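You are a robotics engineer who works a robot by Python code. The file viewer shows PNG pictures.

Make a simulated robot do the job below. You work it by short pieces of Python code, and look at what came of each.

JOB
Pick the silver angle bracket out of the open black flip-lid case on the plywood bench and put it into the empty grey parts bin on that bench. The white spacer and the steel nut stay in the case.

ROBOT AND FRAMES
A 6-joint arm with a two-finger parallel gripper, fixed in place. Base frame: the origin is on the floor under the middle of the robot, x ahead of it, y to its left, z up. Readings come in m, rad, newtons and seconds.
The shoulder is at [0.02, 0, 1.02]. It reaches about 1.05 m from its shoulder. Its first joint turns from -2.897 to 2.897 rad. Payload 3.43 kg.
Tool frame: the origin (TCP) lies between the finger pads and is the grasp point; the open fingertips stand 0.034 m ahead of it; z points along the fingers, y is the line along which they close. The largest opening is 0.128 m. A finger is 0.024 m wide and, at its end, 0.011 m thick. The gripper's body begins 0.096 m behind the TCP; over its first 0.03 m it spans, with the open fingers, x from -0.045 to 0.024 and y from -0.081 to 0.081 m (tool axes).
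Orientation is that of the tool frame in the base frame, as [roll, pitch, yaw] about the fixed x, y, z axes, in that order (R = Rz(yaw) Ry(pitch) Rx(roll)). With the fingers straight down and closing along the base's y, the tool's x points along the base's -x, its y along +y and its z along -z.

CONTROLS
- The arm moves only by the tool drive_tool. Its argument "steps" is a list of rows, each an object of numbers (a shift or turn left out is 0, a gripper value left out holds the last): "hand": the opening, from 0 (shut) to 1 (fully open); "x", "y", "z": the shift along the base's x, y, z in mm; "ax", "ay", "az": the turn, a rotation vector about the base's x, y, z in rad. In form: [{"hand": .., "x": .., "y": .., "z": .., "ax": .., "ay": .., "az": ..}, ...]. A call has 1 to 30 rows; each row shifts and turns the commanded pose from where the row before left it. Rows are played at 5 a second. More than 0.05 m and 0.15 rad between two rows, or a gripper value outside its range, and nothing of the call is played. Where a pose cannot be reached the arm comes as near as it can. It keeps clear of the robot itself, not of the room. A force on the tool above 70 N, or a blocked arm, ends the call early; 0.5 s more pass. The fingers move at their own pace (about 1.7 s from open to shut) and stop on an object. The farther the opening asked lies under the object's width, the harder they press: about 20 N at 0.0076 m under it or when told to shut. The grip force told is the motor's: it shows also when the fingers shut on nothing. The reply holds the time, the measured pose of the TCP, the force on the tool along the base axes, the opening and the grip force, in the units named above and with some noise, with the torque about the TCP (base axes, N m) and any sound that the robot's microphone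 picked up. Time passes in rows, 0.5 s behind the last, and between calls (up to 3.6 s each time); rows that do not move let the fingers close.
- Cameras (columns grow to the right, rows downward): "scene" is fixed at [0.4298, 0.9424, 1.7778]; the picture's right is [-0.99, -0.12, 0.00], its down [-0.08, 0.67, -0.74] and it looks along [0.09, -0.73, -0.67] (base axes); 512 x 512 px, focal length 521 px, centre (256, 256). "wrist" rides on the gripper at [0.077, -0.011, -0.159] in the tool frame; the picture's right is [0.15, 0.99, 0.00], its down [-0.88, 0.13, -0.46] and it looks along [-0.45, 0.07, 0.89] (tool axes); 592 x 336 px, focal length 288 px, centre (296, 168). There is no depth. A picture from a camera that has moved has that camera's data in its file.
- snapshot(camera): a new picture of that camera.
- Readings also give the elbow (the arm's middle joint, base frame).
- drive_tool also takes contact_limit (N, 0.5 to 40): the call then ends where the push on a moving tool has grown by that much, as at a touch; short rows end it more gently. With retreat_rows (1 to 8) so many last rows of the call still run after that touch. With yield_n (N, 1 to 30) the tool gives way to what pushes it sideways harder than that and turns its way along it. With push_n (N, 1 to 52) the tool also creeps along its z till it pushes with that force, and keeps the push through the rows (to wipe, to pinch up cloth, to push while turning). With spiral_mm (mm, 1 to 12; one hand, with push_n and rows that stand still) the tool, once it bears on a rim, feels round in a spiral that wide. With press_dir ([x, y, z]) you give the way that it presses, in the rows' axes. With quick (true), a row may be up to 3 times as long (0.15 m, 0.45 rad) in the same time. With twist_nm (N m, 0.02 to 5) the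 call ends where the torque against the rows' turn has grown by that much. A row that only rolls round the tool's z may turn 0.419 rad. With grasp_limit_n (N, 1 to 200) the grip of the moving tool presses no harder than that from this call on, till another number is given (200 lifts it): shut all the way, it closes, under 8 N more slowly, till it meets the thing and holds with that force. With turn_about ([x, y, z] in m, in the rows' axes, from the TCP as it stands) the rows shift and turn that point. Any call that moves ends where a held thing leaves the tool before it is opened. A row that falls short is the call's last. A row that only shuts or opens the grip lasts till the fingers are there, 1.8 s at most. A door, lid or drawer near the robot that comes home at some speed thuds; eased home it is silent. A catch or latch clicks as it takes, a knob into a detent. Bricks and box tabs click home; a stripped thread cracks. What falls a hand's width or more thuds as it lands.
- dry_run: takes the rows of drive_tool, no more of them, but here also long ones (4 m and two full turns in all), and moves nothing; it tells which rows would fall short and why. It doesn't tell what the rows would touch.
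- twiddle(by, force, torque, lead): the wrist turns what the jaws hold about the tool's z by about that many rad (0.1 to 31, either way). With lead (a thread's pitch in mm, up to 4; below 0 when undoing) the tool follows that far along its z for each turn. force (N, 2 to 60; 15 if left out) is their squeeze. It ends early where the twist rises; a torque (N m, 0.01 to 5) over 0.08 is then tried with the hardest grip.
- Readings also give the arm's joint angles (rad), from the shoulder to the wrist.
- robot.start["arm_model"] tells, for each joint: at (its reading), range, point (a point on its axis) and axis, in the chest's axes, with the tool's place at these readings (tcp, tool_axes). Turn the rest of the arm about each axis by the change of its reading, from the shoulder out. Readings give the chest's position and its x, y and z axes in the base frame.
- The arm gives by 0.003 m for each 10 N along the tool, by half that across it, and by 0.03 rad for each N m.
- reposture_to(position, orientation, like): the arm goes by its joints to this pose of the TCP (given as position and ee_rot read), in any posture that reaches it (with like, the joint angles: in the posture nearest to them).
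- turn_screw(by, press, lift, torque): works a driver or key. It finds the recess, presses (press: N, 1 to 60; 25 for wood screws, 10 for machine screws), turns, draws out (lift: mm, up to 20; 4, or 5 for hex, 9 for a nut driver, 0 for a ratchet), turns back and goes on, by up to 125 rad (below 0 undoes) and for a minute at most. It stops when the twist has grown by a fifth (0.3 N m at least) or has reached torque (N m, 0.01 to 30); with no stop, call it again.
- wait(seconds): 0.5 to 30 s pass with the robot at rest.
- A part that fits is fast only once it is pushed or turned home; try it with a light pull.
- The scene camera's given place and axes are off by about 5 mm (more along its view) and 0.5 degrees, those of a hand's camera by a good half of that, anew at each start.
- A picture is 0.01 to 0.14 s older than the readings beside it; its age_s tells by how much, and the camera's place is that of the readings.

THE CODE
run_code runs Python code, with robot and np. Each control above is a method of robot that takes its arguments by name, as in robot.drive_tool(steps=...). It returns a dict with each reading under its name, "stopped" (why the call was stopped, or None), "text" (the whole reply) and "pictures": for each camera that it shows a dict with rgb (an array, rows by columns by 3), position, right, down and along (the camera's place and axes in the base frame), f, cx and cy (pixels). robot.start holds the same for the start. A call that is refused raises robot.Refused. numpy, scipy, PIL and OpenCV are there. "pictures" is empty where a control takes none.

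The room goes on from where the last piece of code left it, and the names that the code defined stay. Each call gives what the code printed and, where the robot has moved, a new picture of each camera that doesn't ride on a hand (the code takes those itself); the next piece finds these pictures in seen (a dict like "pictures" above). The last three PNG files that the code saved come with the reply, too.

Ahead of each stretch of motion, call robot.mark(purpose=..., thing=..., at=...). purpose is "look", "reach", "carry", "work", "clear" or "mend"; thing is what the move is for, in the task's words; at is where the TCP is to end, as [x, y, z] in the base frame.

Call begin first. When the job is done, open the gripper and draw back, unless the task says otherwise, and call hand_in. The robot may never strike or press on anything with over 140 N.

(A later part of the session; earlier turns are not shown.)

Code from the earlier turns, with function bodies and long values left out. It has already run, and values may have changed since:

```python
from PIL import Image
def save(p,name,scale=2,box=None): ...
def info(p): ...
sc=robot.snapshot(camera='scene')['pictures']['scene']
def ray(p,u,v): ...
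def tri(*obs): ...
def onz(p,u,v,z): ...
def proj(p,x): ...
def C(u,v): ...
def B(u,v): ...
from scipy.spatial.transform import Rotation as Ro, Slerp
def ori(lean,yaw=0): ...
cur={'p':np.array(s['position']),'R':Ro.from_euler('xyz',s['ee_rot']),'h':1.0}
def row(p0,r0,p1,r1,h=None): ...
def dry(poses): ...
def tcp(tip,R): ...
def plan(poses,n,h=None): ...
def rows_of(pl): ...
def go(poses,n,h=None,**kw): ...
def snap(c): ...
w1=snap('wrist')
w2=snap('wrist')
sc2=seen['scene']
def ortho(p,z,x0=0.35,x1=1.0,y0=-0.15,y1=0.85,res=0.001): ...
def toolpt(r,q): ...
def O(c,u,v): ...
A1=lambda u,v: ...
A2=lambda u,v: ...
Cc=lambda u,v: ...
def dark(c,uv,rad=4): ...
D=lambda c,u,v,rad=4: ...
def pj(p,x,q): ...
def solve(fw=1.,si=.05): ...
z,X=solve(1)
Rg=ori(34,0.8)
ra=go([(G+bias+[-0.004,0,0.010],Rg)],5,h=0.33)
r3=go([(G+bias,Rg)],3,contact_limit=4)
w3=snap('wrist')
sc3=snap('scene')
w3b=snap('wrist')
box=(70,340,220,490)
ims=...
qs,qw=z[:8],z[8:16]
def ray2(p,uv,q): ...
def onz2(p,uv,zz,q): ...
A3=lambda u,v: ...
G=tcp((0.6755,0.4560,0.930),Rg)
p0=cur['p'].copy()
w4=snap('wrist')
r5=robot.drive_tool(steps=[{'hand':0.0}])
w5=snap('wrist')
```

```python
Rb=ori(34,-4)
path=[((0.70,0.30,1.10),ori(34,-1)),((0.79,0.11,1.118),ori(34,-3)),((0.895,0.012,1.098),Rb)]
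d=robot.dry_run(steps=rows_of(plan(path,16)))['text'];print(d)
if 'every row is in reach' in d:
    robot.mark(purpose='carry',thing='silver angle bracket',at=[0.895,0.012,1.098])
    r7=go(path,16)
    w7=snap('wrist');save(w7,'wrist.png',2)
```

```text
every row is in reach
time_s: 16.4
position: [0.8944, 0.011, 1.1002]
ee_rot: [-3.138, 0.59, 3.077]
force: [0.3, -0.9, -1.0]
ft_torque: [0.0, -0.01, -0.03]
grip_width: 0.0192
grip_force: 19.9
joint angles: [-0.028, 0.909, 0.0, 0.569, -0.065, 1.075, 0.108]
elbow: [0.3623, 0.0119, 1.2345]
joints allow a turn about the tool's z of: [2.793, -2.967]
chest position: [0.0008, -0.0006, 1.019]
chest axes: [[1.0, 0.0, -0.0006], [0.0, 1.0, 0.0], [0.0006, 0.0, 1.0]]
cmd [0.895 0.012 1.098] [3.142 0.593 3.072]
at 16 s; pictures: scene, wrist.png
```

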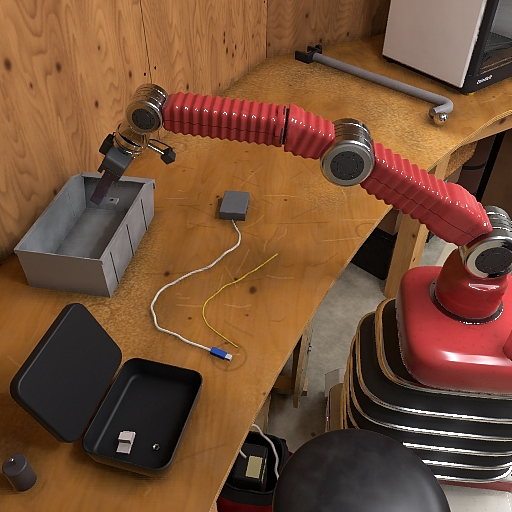

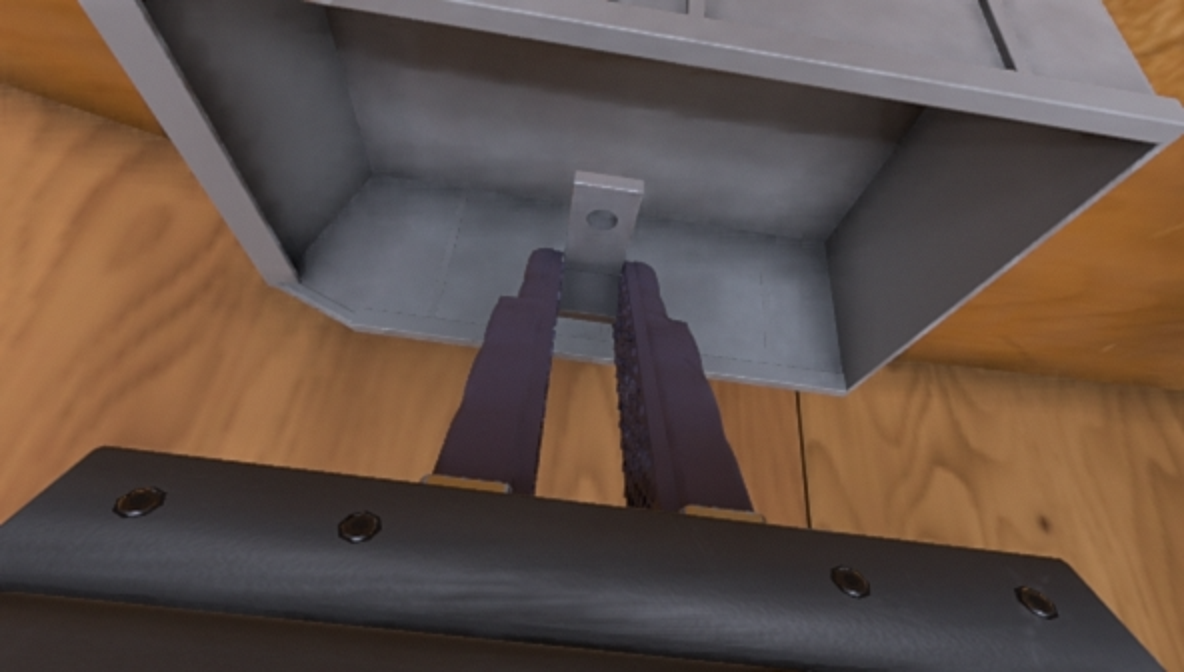

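```python
sc7=seen['scene']
def tri2(*obs):
    A=np.zeros((3,3));b=np.zeros(3);R=[]
    for p,uv,q in obs:
        o,d=ray2(p,uv,q);M=np.eye(3)-np.outer(d,d);A+=M;b+=M@o;R.append((o,M))
    x=np.linalg.solve(A,b);return x.round(4),[round(float(np.linalg.norm(M@(x-o))),4) for o,M in R]
print('far top',tri2((w7,(846/2,393/2),qw),(sc,B(86,540),qs)))
print('floor corner',tri2((w7,(371/2,175/2),qw),(sc,B(517,287),qs)))
print('rib top',tri2((w7,(1010/2,69/2),qw),(w1,Cc(431,437),qw),(w2,Cc(3,541),qw)))
rim=[onz2(w7,(u/2,v/2),1.0305,qw) for u,v in [(330,7),(620,55),(920,105),(1156,144)]];print(rim)
print([onz2(w7,(u/2,v/2),0.920,qw) for u,v in [(371,175),(827,240)]])
F=np.array([0.942,0.010,0.958])
for q in rim: print('rim in tool',Rb.inv().apply(q-F).round(4))
path=[((0.925,0.011,1.035),Rb),(F+[-0.002,0,0.012],Rb)]
print(robot.dry_run(steps=rows_of(plan(path+[(F+[0,0,-0.006],Rb)],12)))['text'])
save(sc7,'b.png',6,(50,75,200,255))
```

```text
far top (array([1.0559, 0.168 , 1.0306]), [0.0007, 0.0007])
floor corner (array([ 1.0367, -0.1417,  0.917 ]), [0.0004, 0.0004])
rib top (array([0.8568, 0.1315, 1.0157]), [0.0022, 0.0009, 0.002])
[array([ 0.8493, -0.0695,  1.0305]), array([0.8539, 0.0121, 1.0305]), array([0.8592, 0.1018, 1.0305]), array([0.8638, 0.1761, 1.0305])]
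[array([ 1.034 , -0.1402,  0.92  ]), array([1.0485, 0.1662, 0.92  ])]
rim in tool [ 0.0315 -0.0858 -0.1087]
rim in tool [ 0.0324 -0.0041 -0.1093]
rim in tool [ 0.0332  0.0858 -0.1099]
rim in tool [ 0.0337  0.1602 -0.1102]
every row is in reach
at 16 s; pictures: scene, b.png
```

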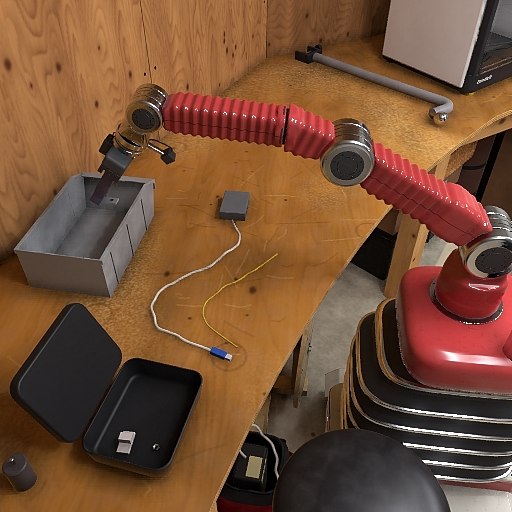

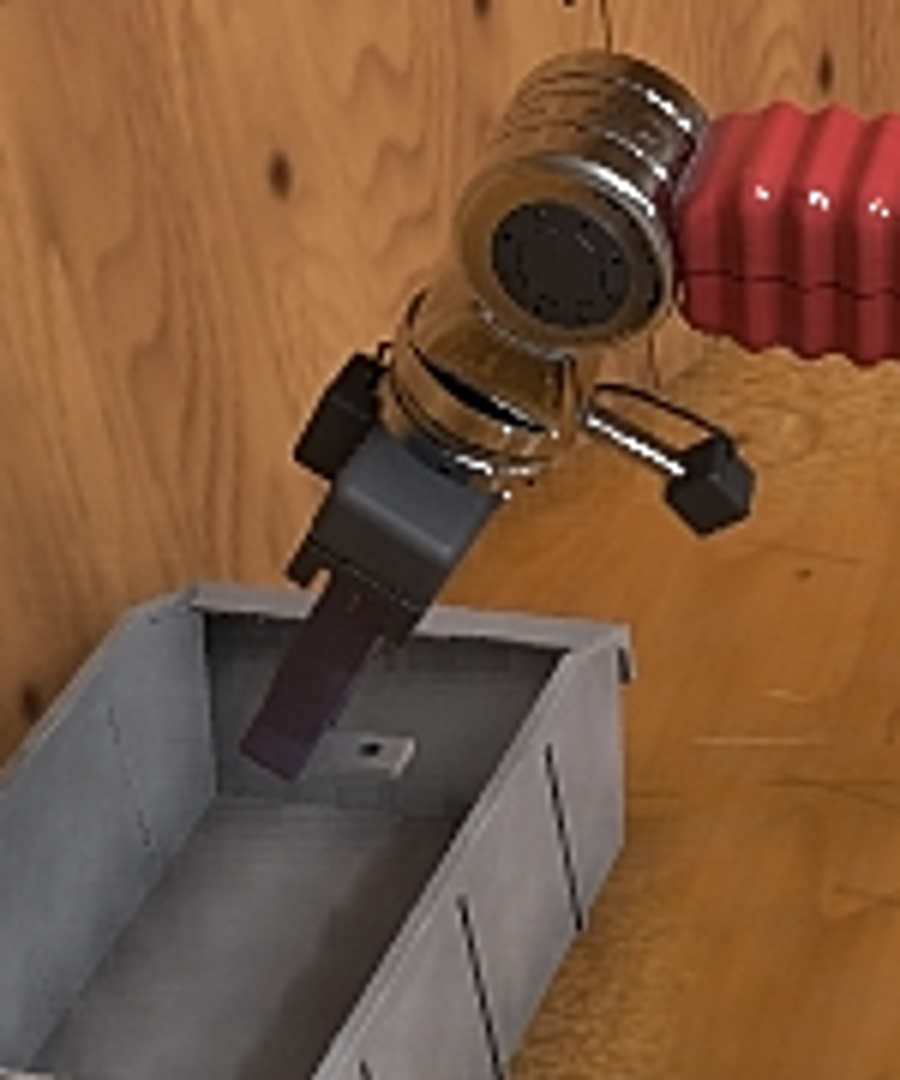

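```python
Rb=ori(36,-3.6)
F=np.array([0.950,0.010,0.957])
print([Rb.inv().apply(q-F).round(4) for q in rim])
path=[((0.929,0.011,1.035),ori(35.2,-3.8)),(F+[-0.001,0,0.013],Rb)]
d=robot.dry_run(steps=rows_of(plan(path+[(F+[0,0,-0.008],Rb)],14)))['text'];print(d)
if 'every row is in reach' in d:
    robot.mark(purpose='carry',thing='silver angle bracket',at=F.tolist())
    r8=go(path,8)
    if not r8['stopped'] and np.linalg.norm(r8['force'])<3:
        r9=go([(F+[0,0,-0.007],Rb)],7,contact_limit=2.5)
    w9=snap('wrist');save(w9,'wrist.png',2);sc9=snap('scene');save(sc9,'b.png',5,(0,110,200,310))
```

```text
[array([ 0.0341, -0.0857, -0.1156]), array([ 0.0345, -0.0039, -0.1159]), array([ 0.0348,  0.0859, -0.1161]), array([ 0.0348,  0.1604, -0.1162])]
every row is in reach
time_s: 18.5
position: [0.9488, 0.0094, 0.9709]
ee_rot: [3.138, 0.624, 3.073]
force: [-0.2, -0.2, 0.9]
ft_torque: [0.01, 0.0, 0.0]
grip_width: 0.0192
grip_force: 19.8
joint angles: [-0.024, 1.147, 0.0, 0.45, -0.065, 0.922, 0.115]
elbow: [0.3997, 0.0073, 1.1459]
joints allow a turn about the tool's z of: [2.793, -2.967]
chest position: [0.0009, -0.0006, 1.019]
chest axes: [[1.0, 0.0, -0.0006], [0.0, 1.0, 0.0], [0.0006, 0.0, 1.0]]
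cmd [0.949 0.01  0.97 ] [3.142 0.628 3.079]
time_s: 20.1
position: [0.9493, 0.0098, 0.9578]
ee_rot: [3.139, 0.624, 3.08]
force: [0.6, 0.5, -1.0]
ft_torque: [-0.02, 0.01, 0.0]
grip_width: 0.0193
grip_force: 19.9
joint angles: [-0.023, 1.143, 0.0, 0.489, -0.058, 0.887, 0.105]
elbow: [0.3976, 0.0057, 1.1488]
joints allow a turn about the tool's z of: [2.793, -3.142]
chest position: [0.0009, -0.0006, 1.019]
chest axes: [[1.0, 0.0, -0.0006], [0.0, 1.0, 0.0], [0.0006, 0.0, 1.0]]
stopped in row 6: the force on the tool changed by as much as was asked; the commanded pose now lies on the row's line, as far along as the tool got
cmd [0.9493 0.0098 0.9578] [3.139 0.624 3.08 ]
at 20 s; pictures: scene, wrist.png, b.png
```

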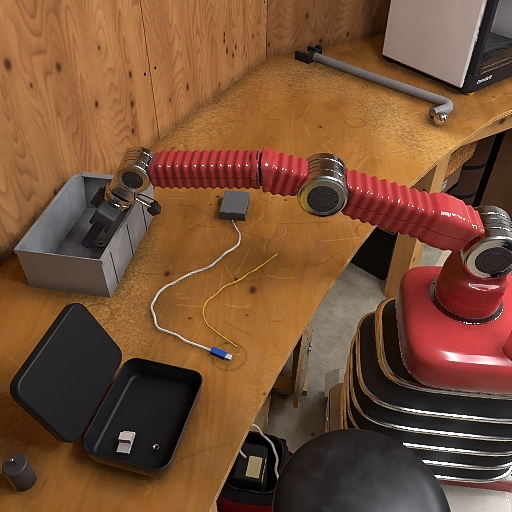

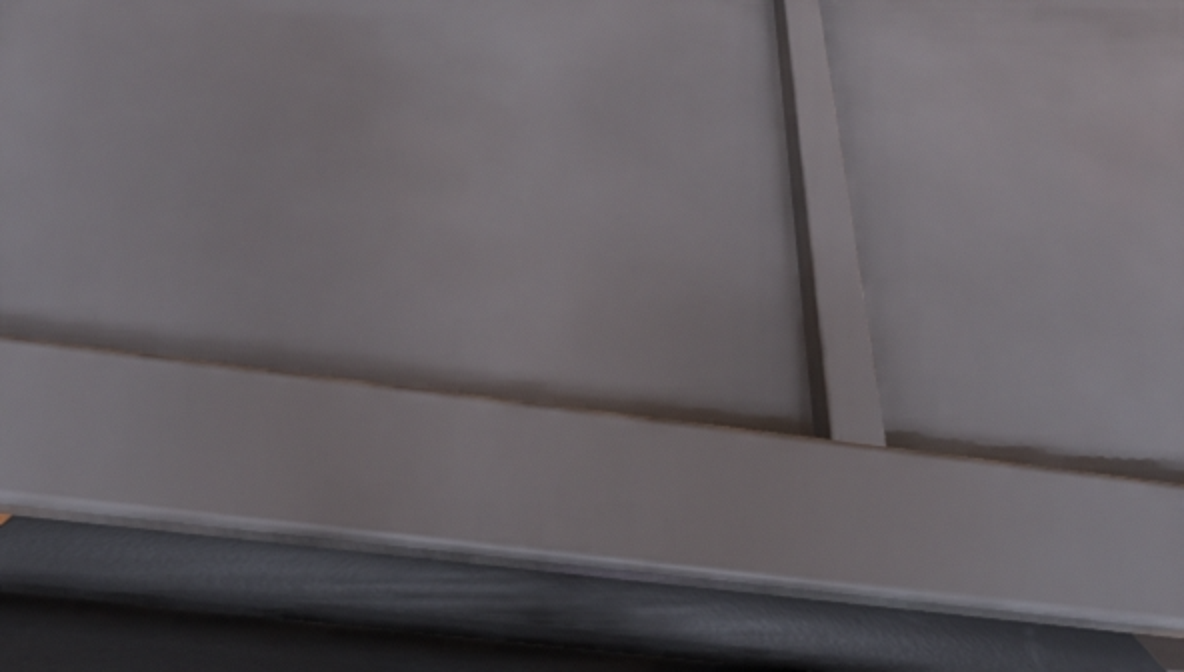

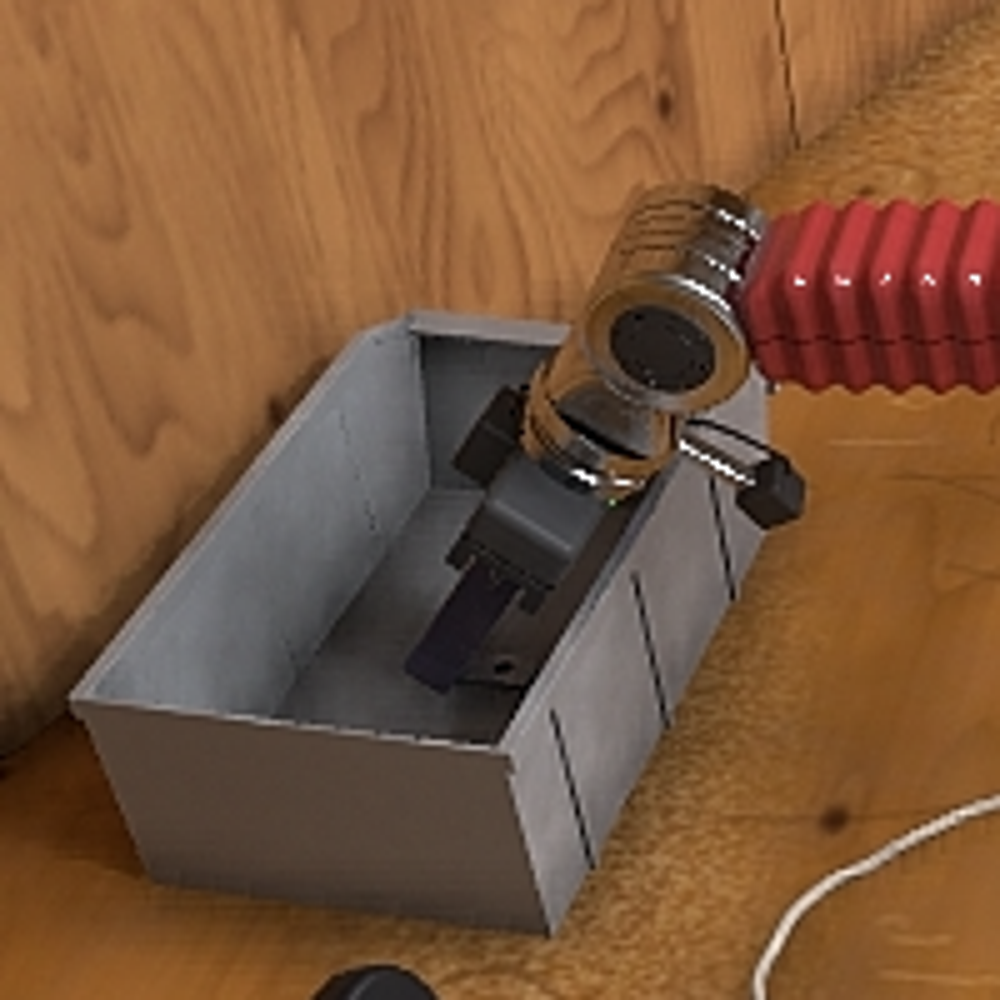

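```python
end=[0.835,0.011,1.150]
robot.mark(purpose='clear',thing='silver angle bracket',at=end)
r10=robot.drive_tool(steps=[{'hand':0.36}]);cur['h']=0.36;print(r10['text'])
if r10['grip_width']>0.035:
    r11=go([((0.922,0.011,1.030),ori(35.5,-3.6)),(end,ori(34,-3.6))],9,h=0.6)
w11=snap('wrist');save(w11,'wrist.png',2);sc11=snap('scene')
box=(0,150,300,512)
Image.fromarray(np.hstack([np.asarray(Image.fromarray(np.asarray(p['rgb']).astype(np.uint8)).crop(box).resize((750,905),Image.BICUBIC)) for p in (sc,sc11)])).save('cmp2.png')
```

```text
time_s: 20.9
position: [0.9496, 0.0097, 0.9582]
ee_rot: [3.139, 0.624, 3.08]
force: [0.2, 0.3, -0.6]
mean force: [-0.07, -0.35, 0.17]
ft_torque: [0.03, -0.01, 0.04]
grip_width: 0.0464
grip_force: 0.0
joint angles: [-0.023, 1.147, 0.0, 0.482, -0.058, 0.89, 0.103]
elbow: [0.3986, 0.0077, 1.1456]
joints allow a turn about the tool's z of: [2.793, -3.142]
chest position: [0.0009, -0.0006, 1.019]
chest axes: [[1.0, 0.0, -0.0006], [0.0, 1.0, 0.0], [0.0006, 0.0, 1.0]]
time_s: 23.1
position: [0.8351, 0.0119, 1.1523]
ee_rot: [-3.139, 0.597, 3.078]
force: [-0.2, -0.1, 0.4]
ft_torque: [0.0, 0.01, 0.0]
grip_width: 0.0764
grip_force: 0.0
joint angles: [-0.03, 0.653, 0.0, 0.897, -0.066, 0.998, 0.112]
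elbow: [0.295, 0.0083, 1.3139]
joints allow a turn about the tool's z of: [2.793, -3.142]
chest position: [0.0008, -0.0006, 1.019]
chest axes: [[1.0, 0.0, -0.0005], [0.0, 1.0, 0.0], [0.0005, 0.0, 1.0]]
cmd [0.835 0.011 1.15 ] [3.142 0.593 3.079]
at 23 s; pictures: scene, wrist.png, cmp2.png
```

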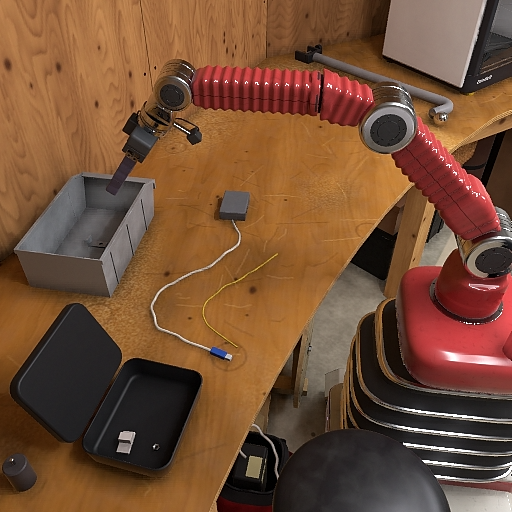

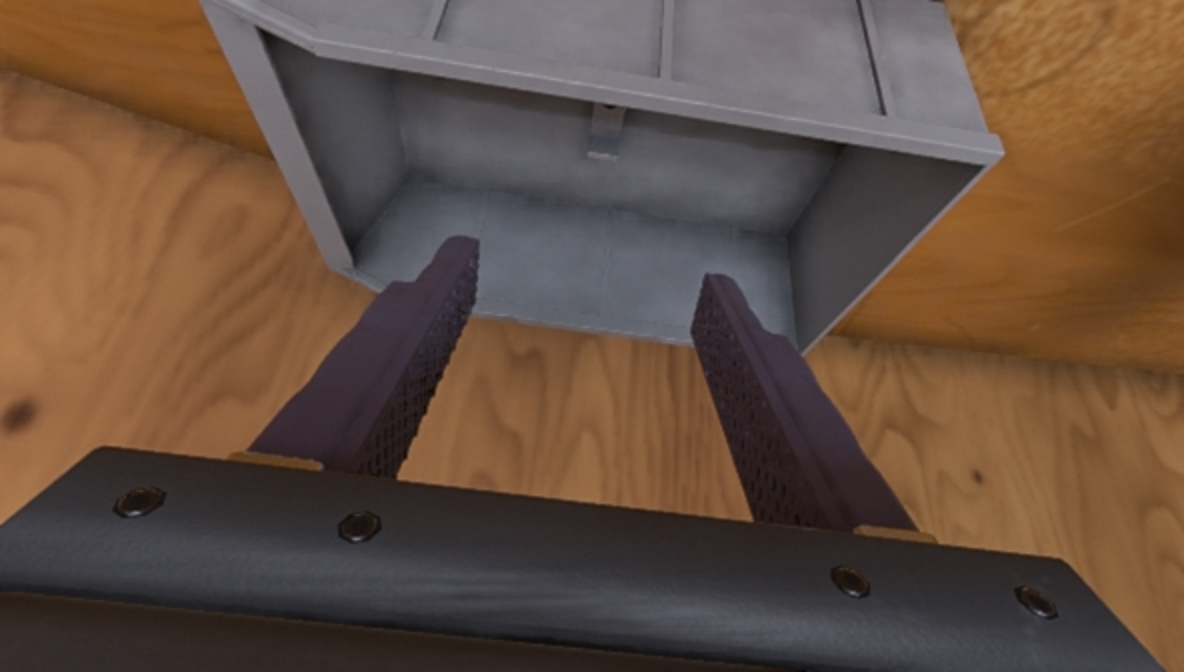

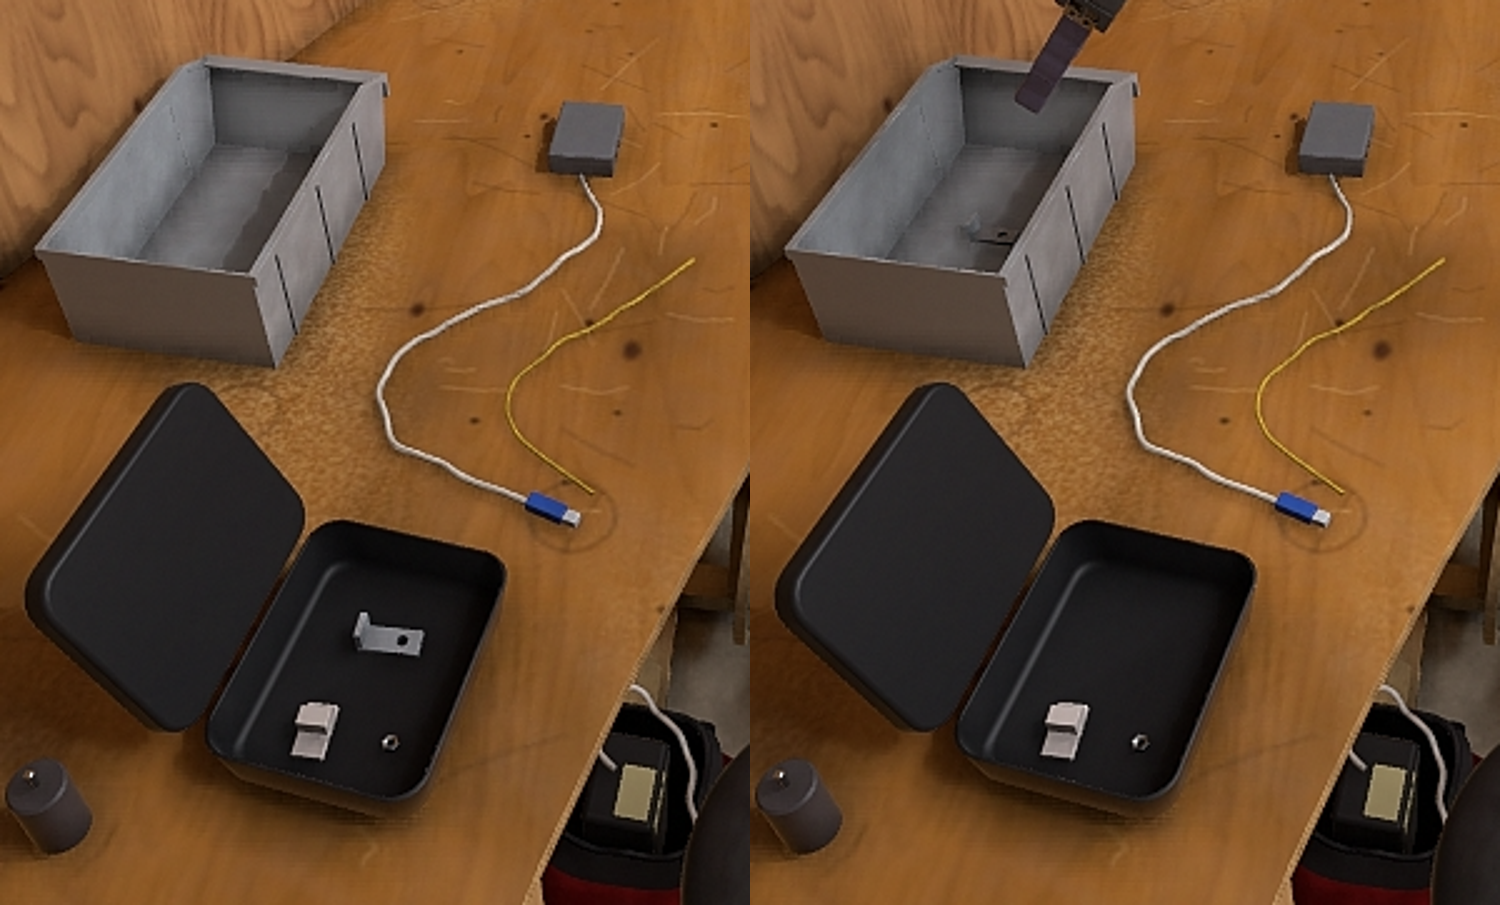

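Request:
hand_in()

```text
Handed in.
```

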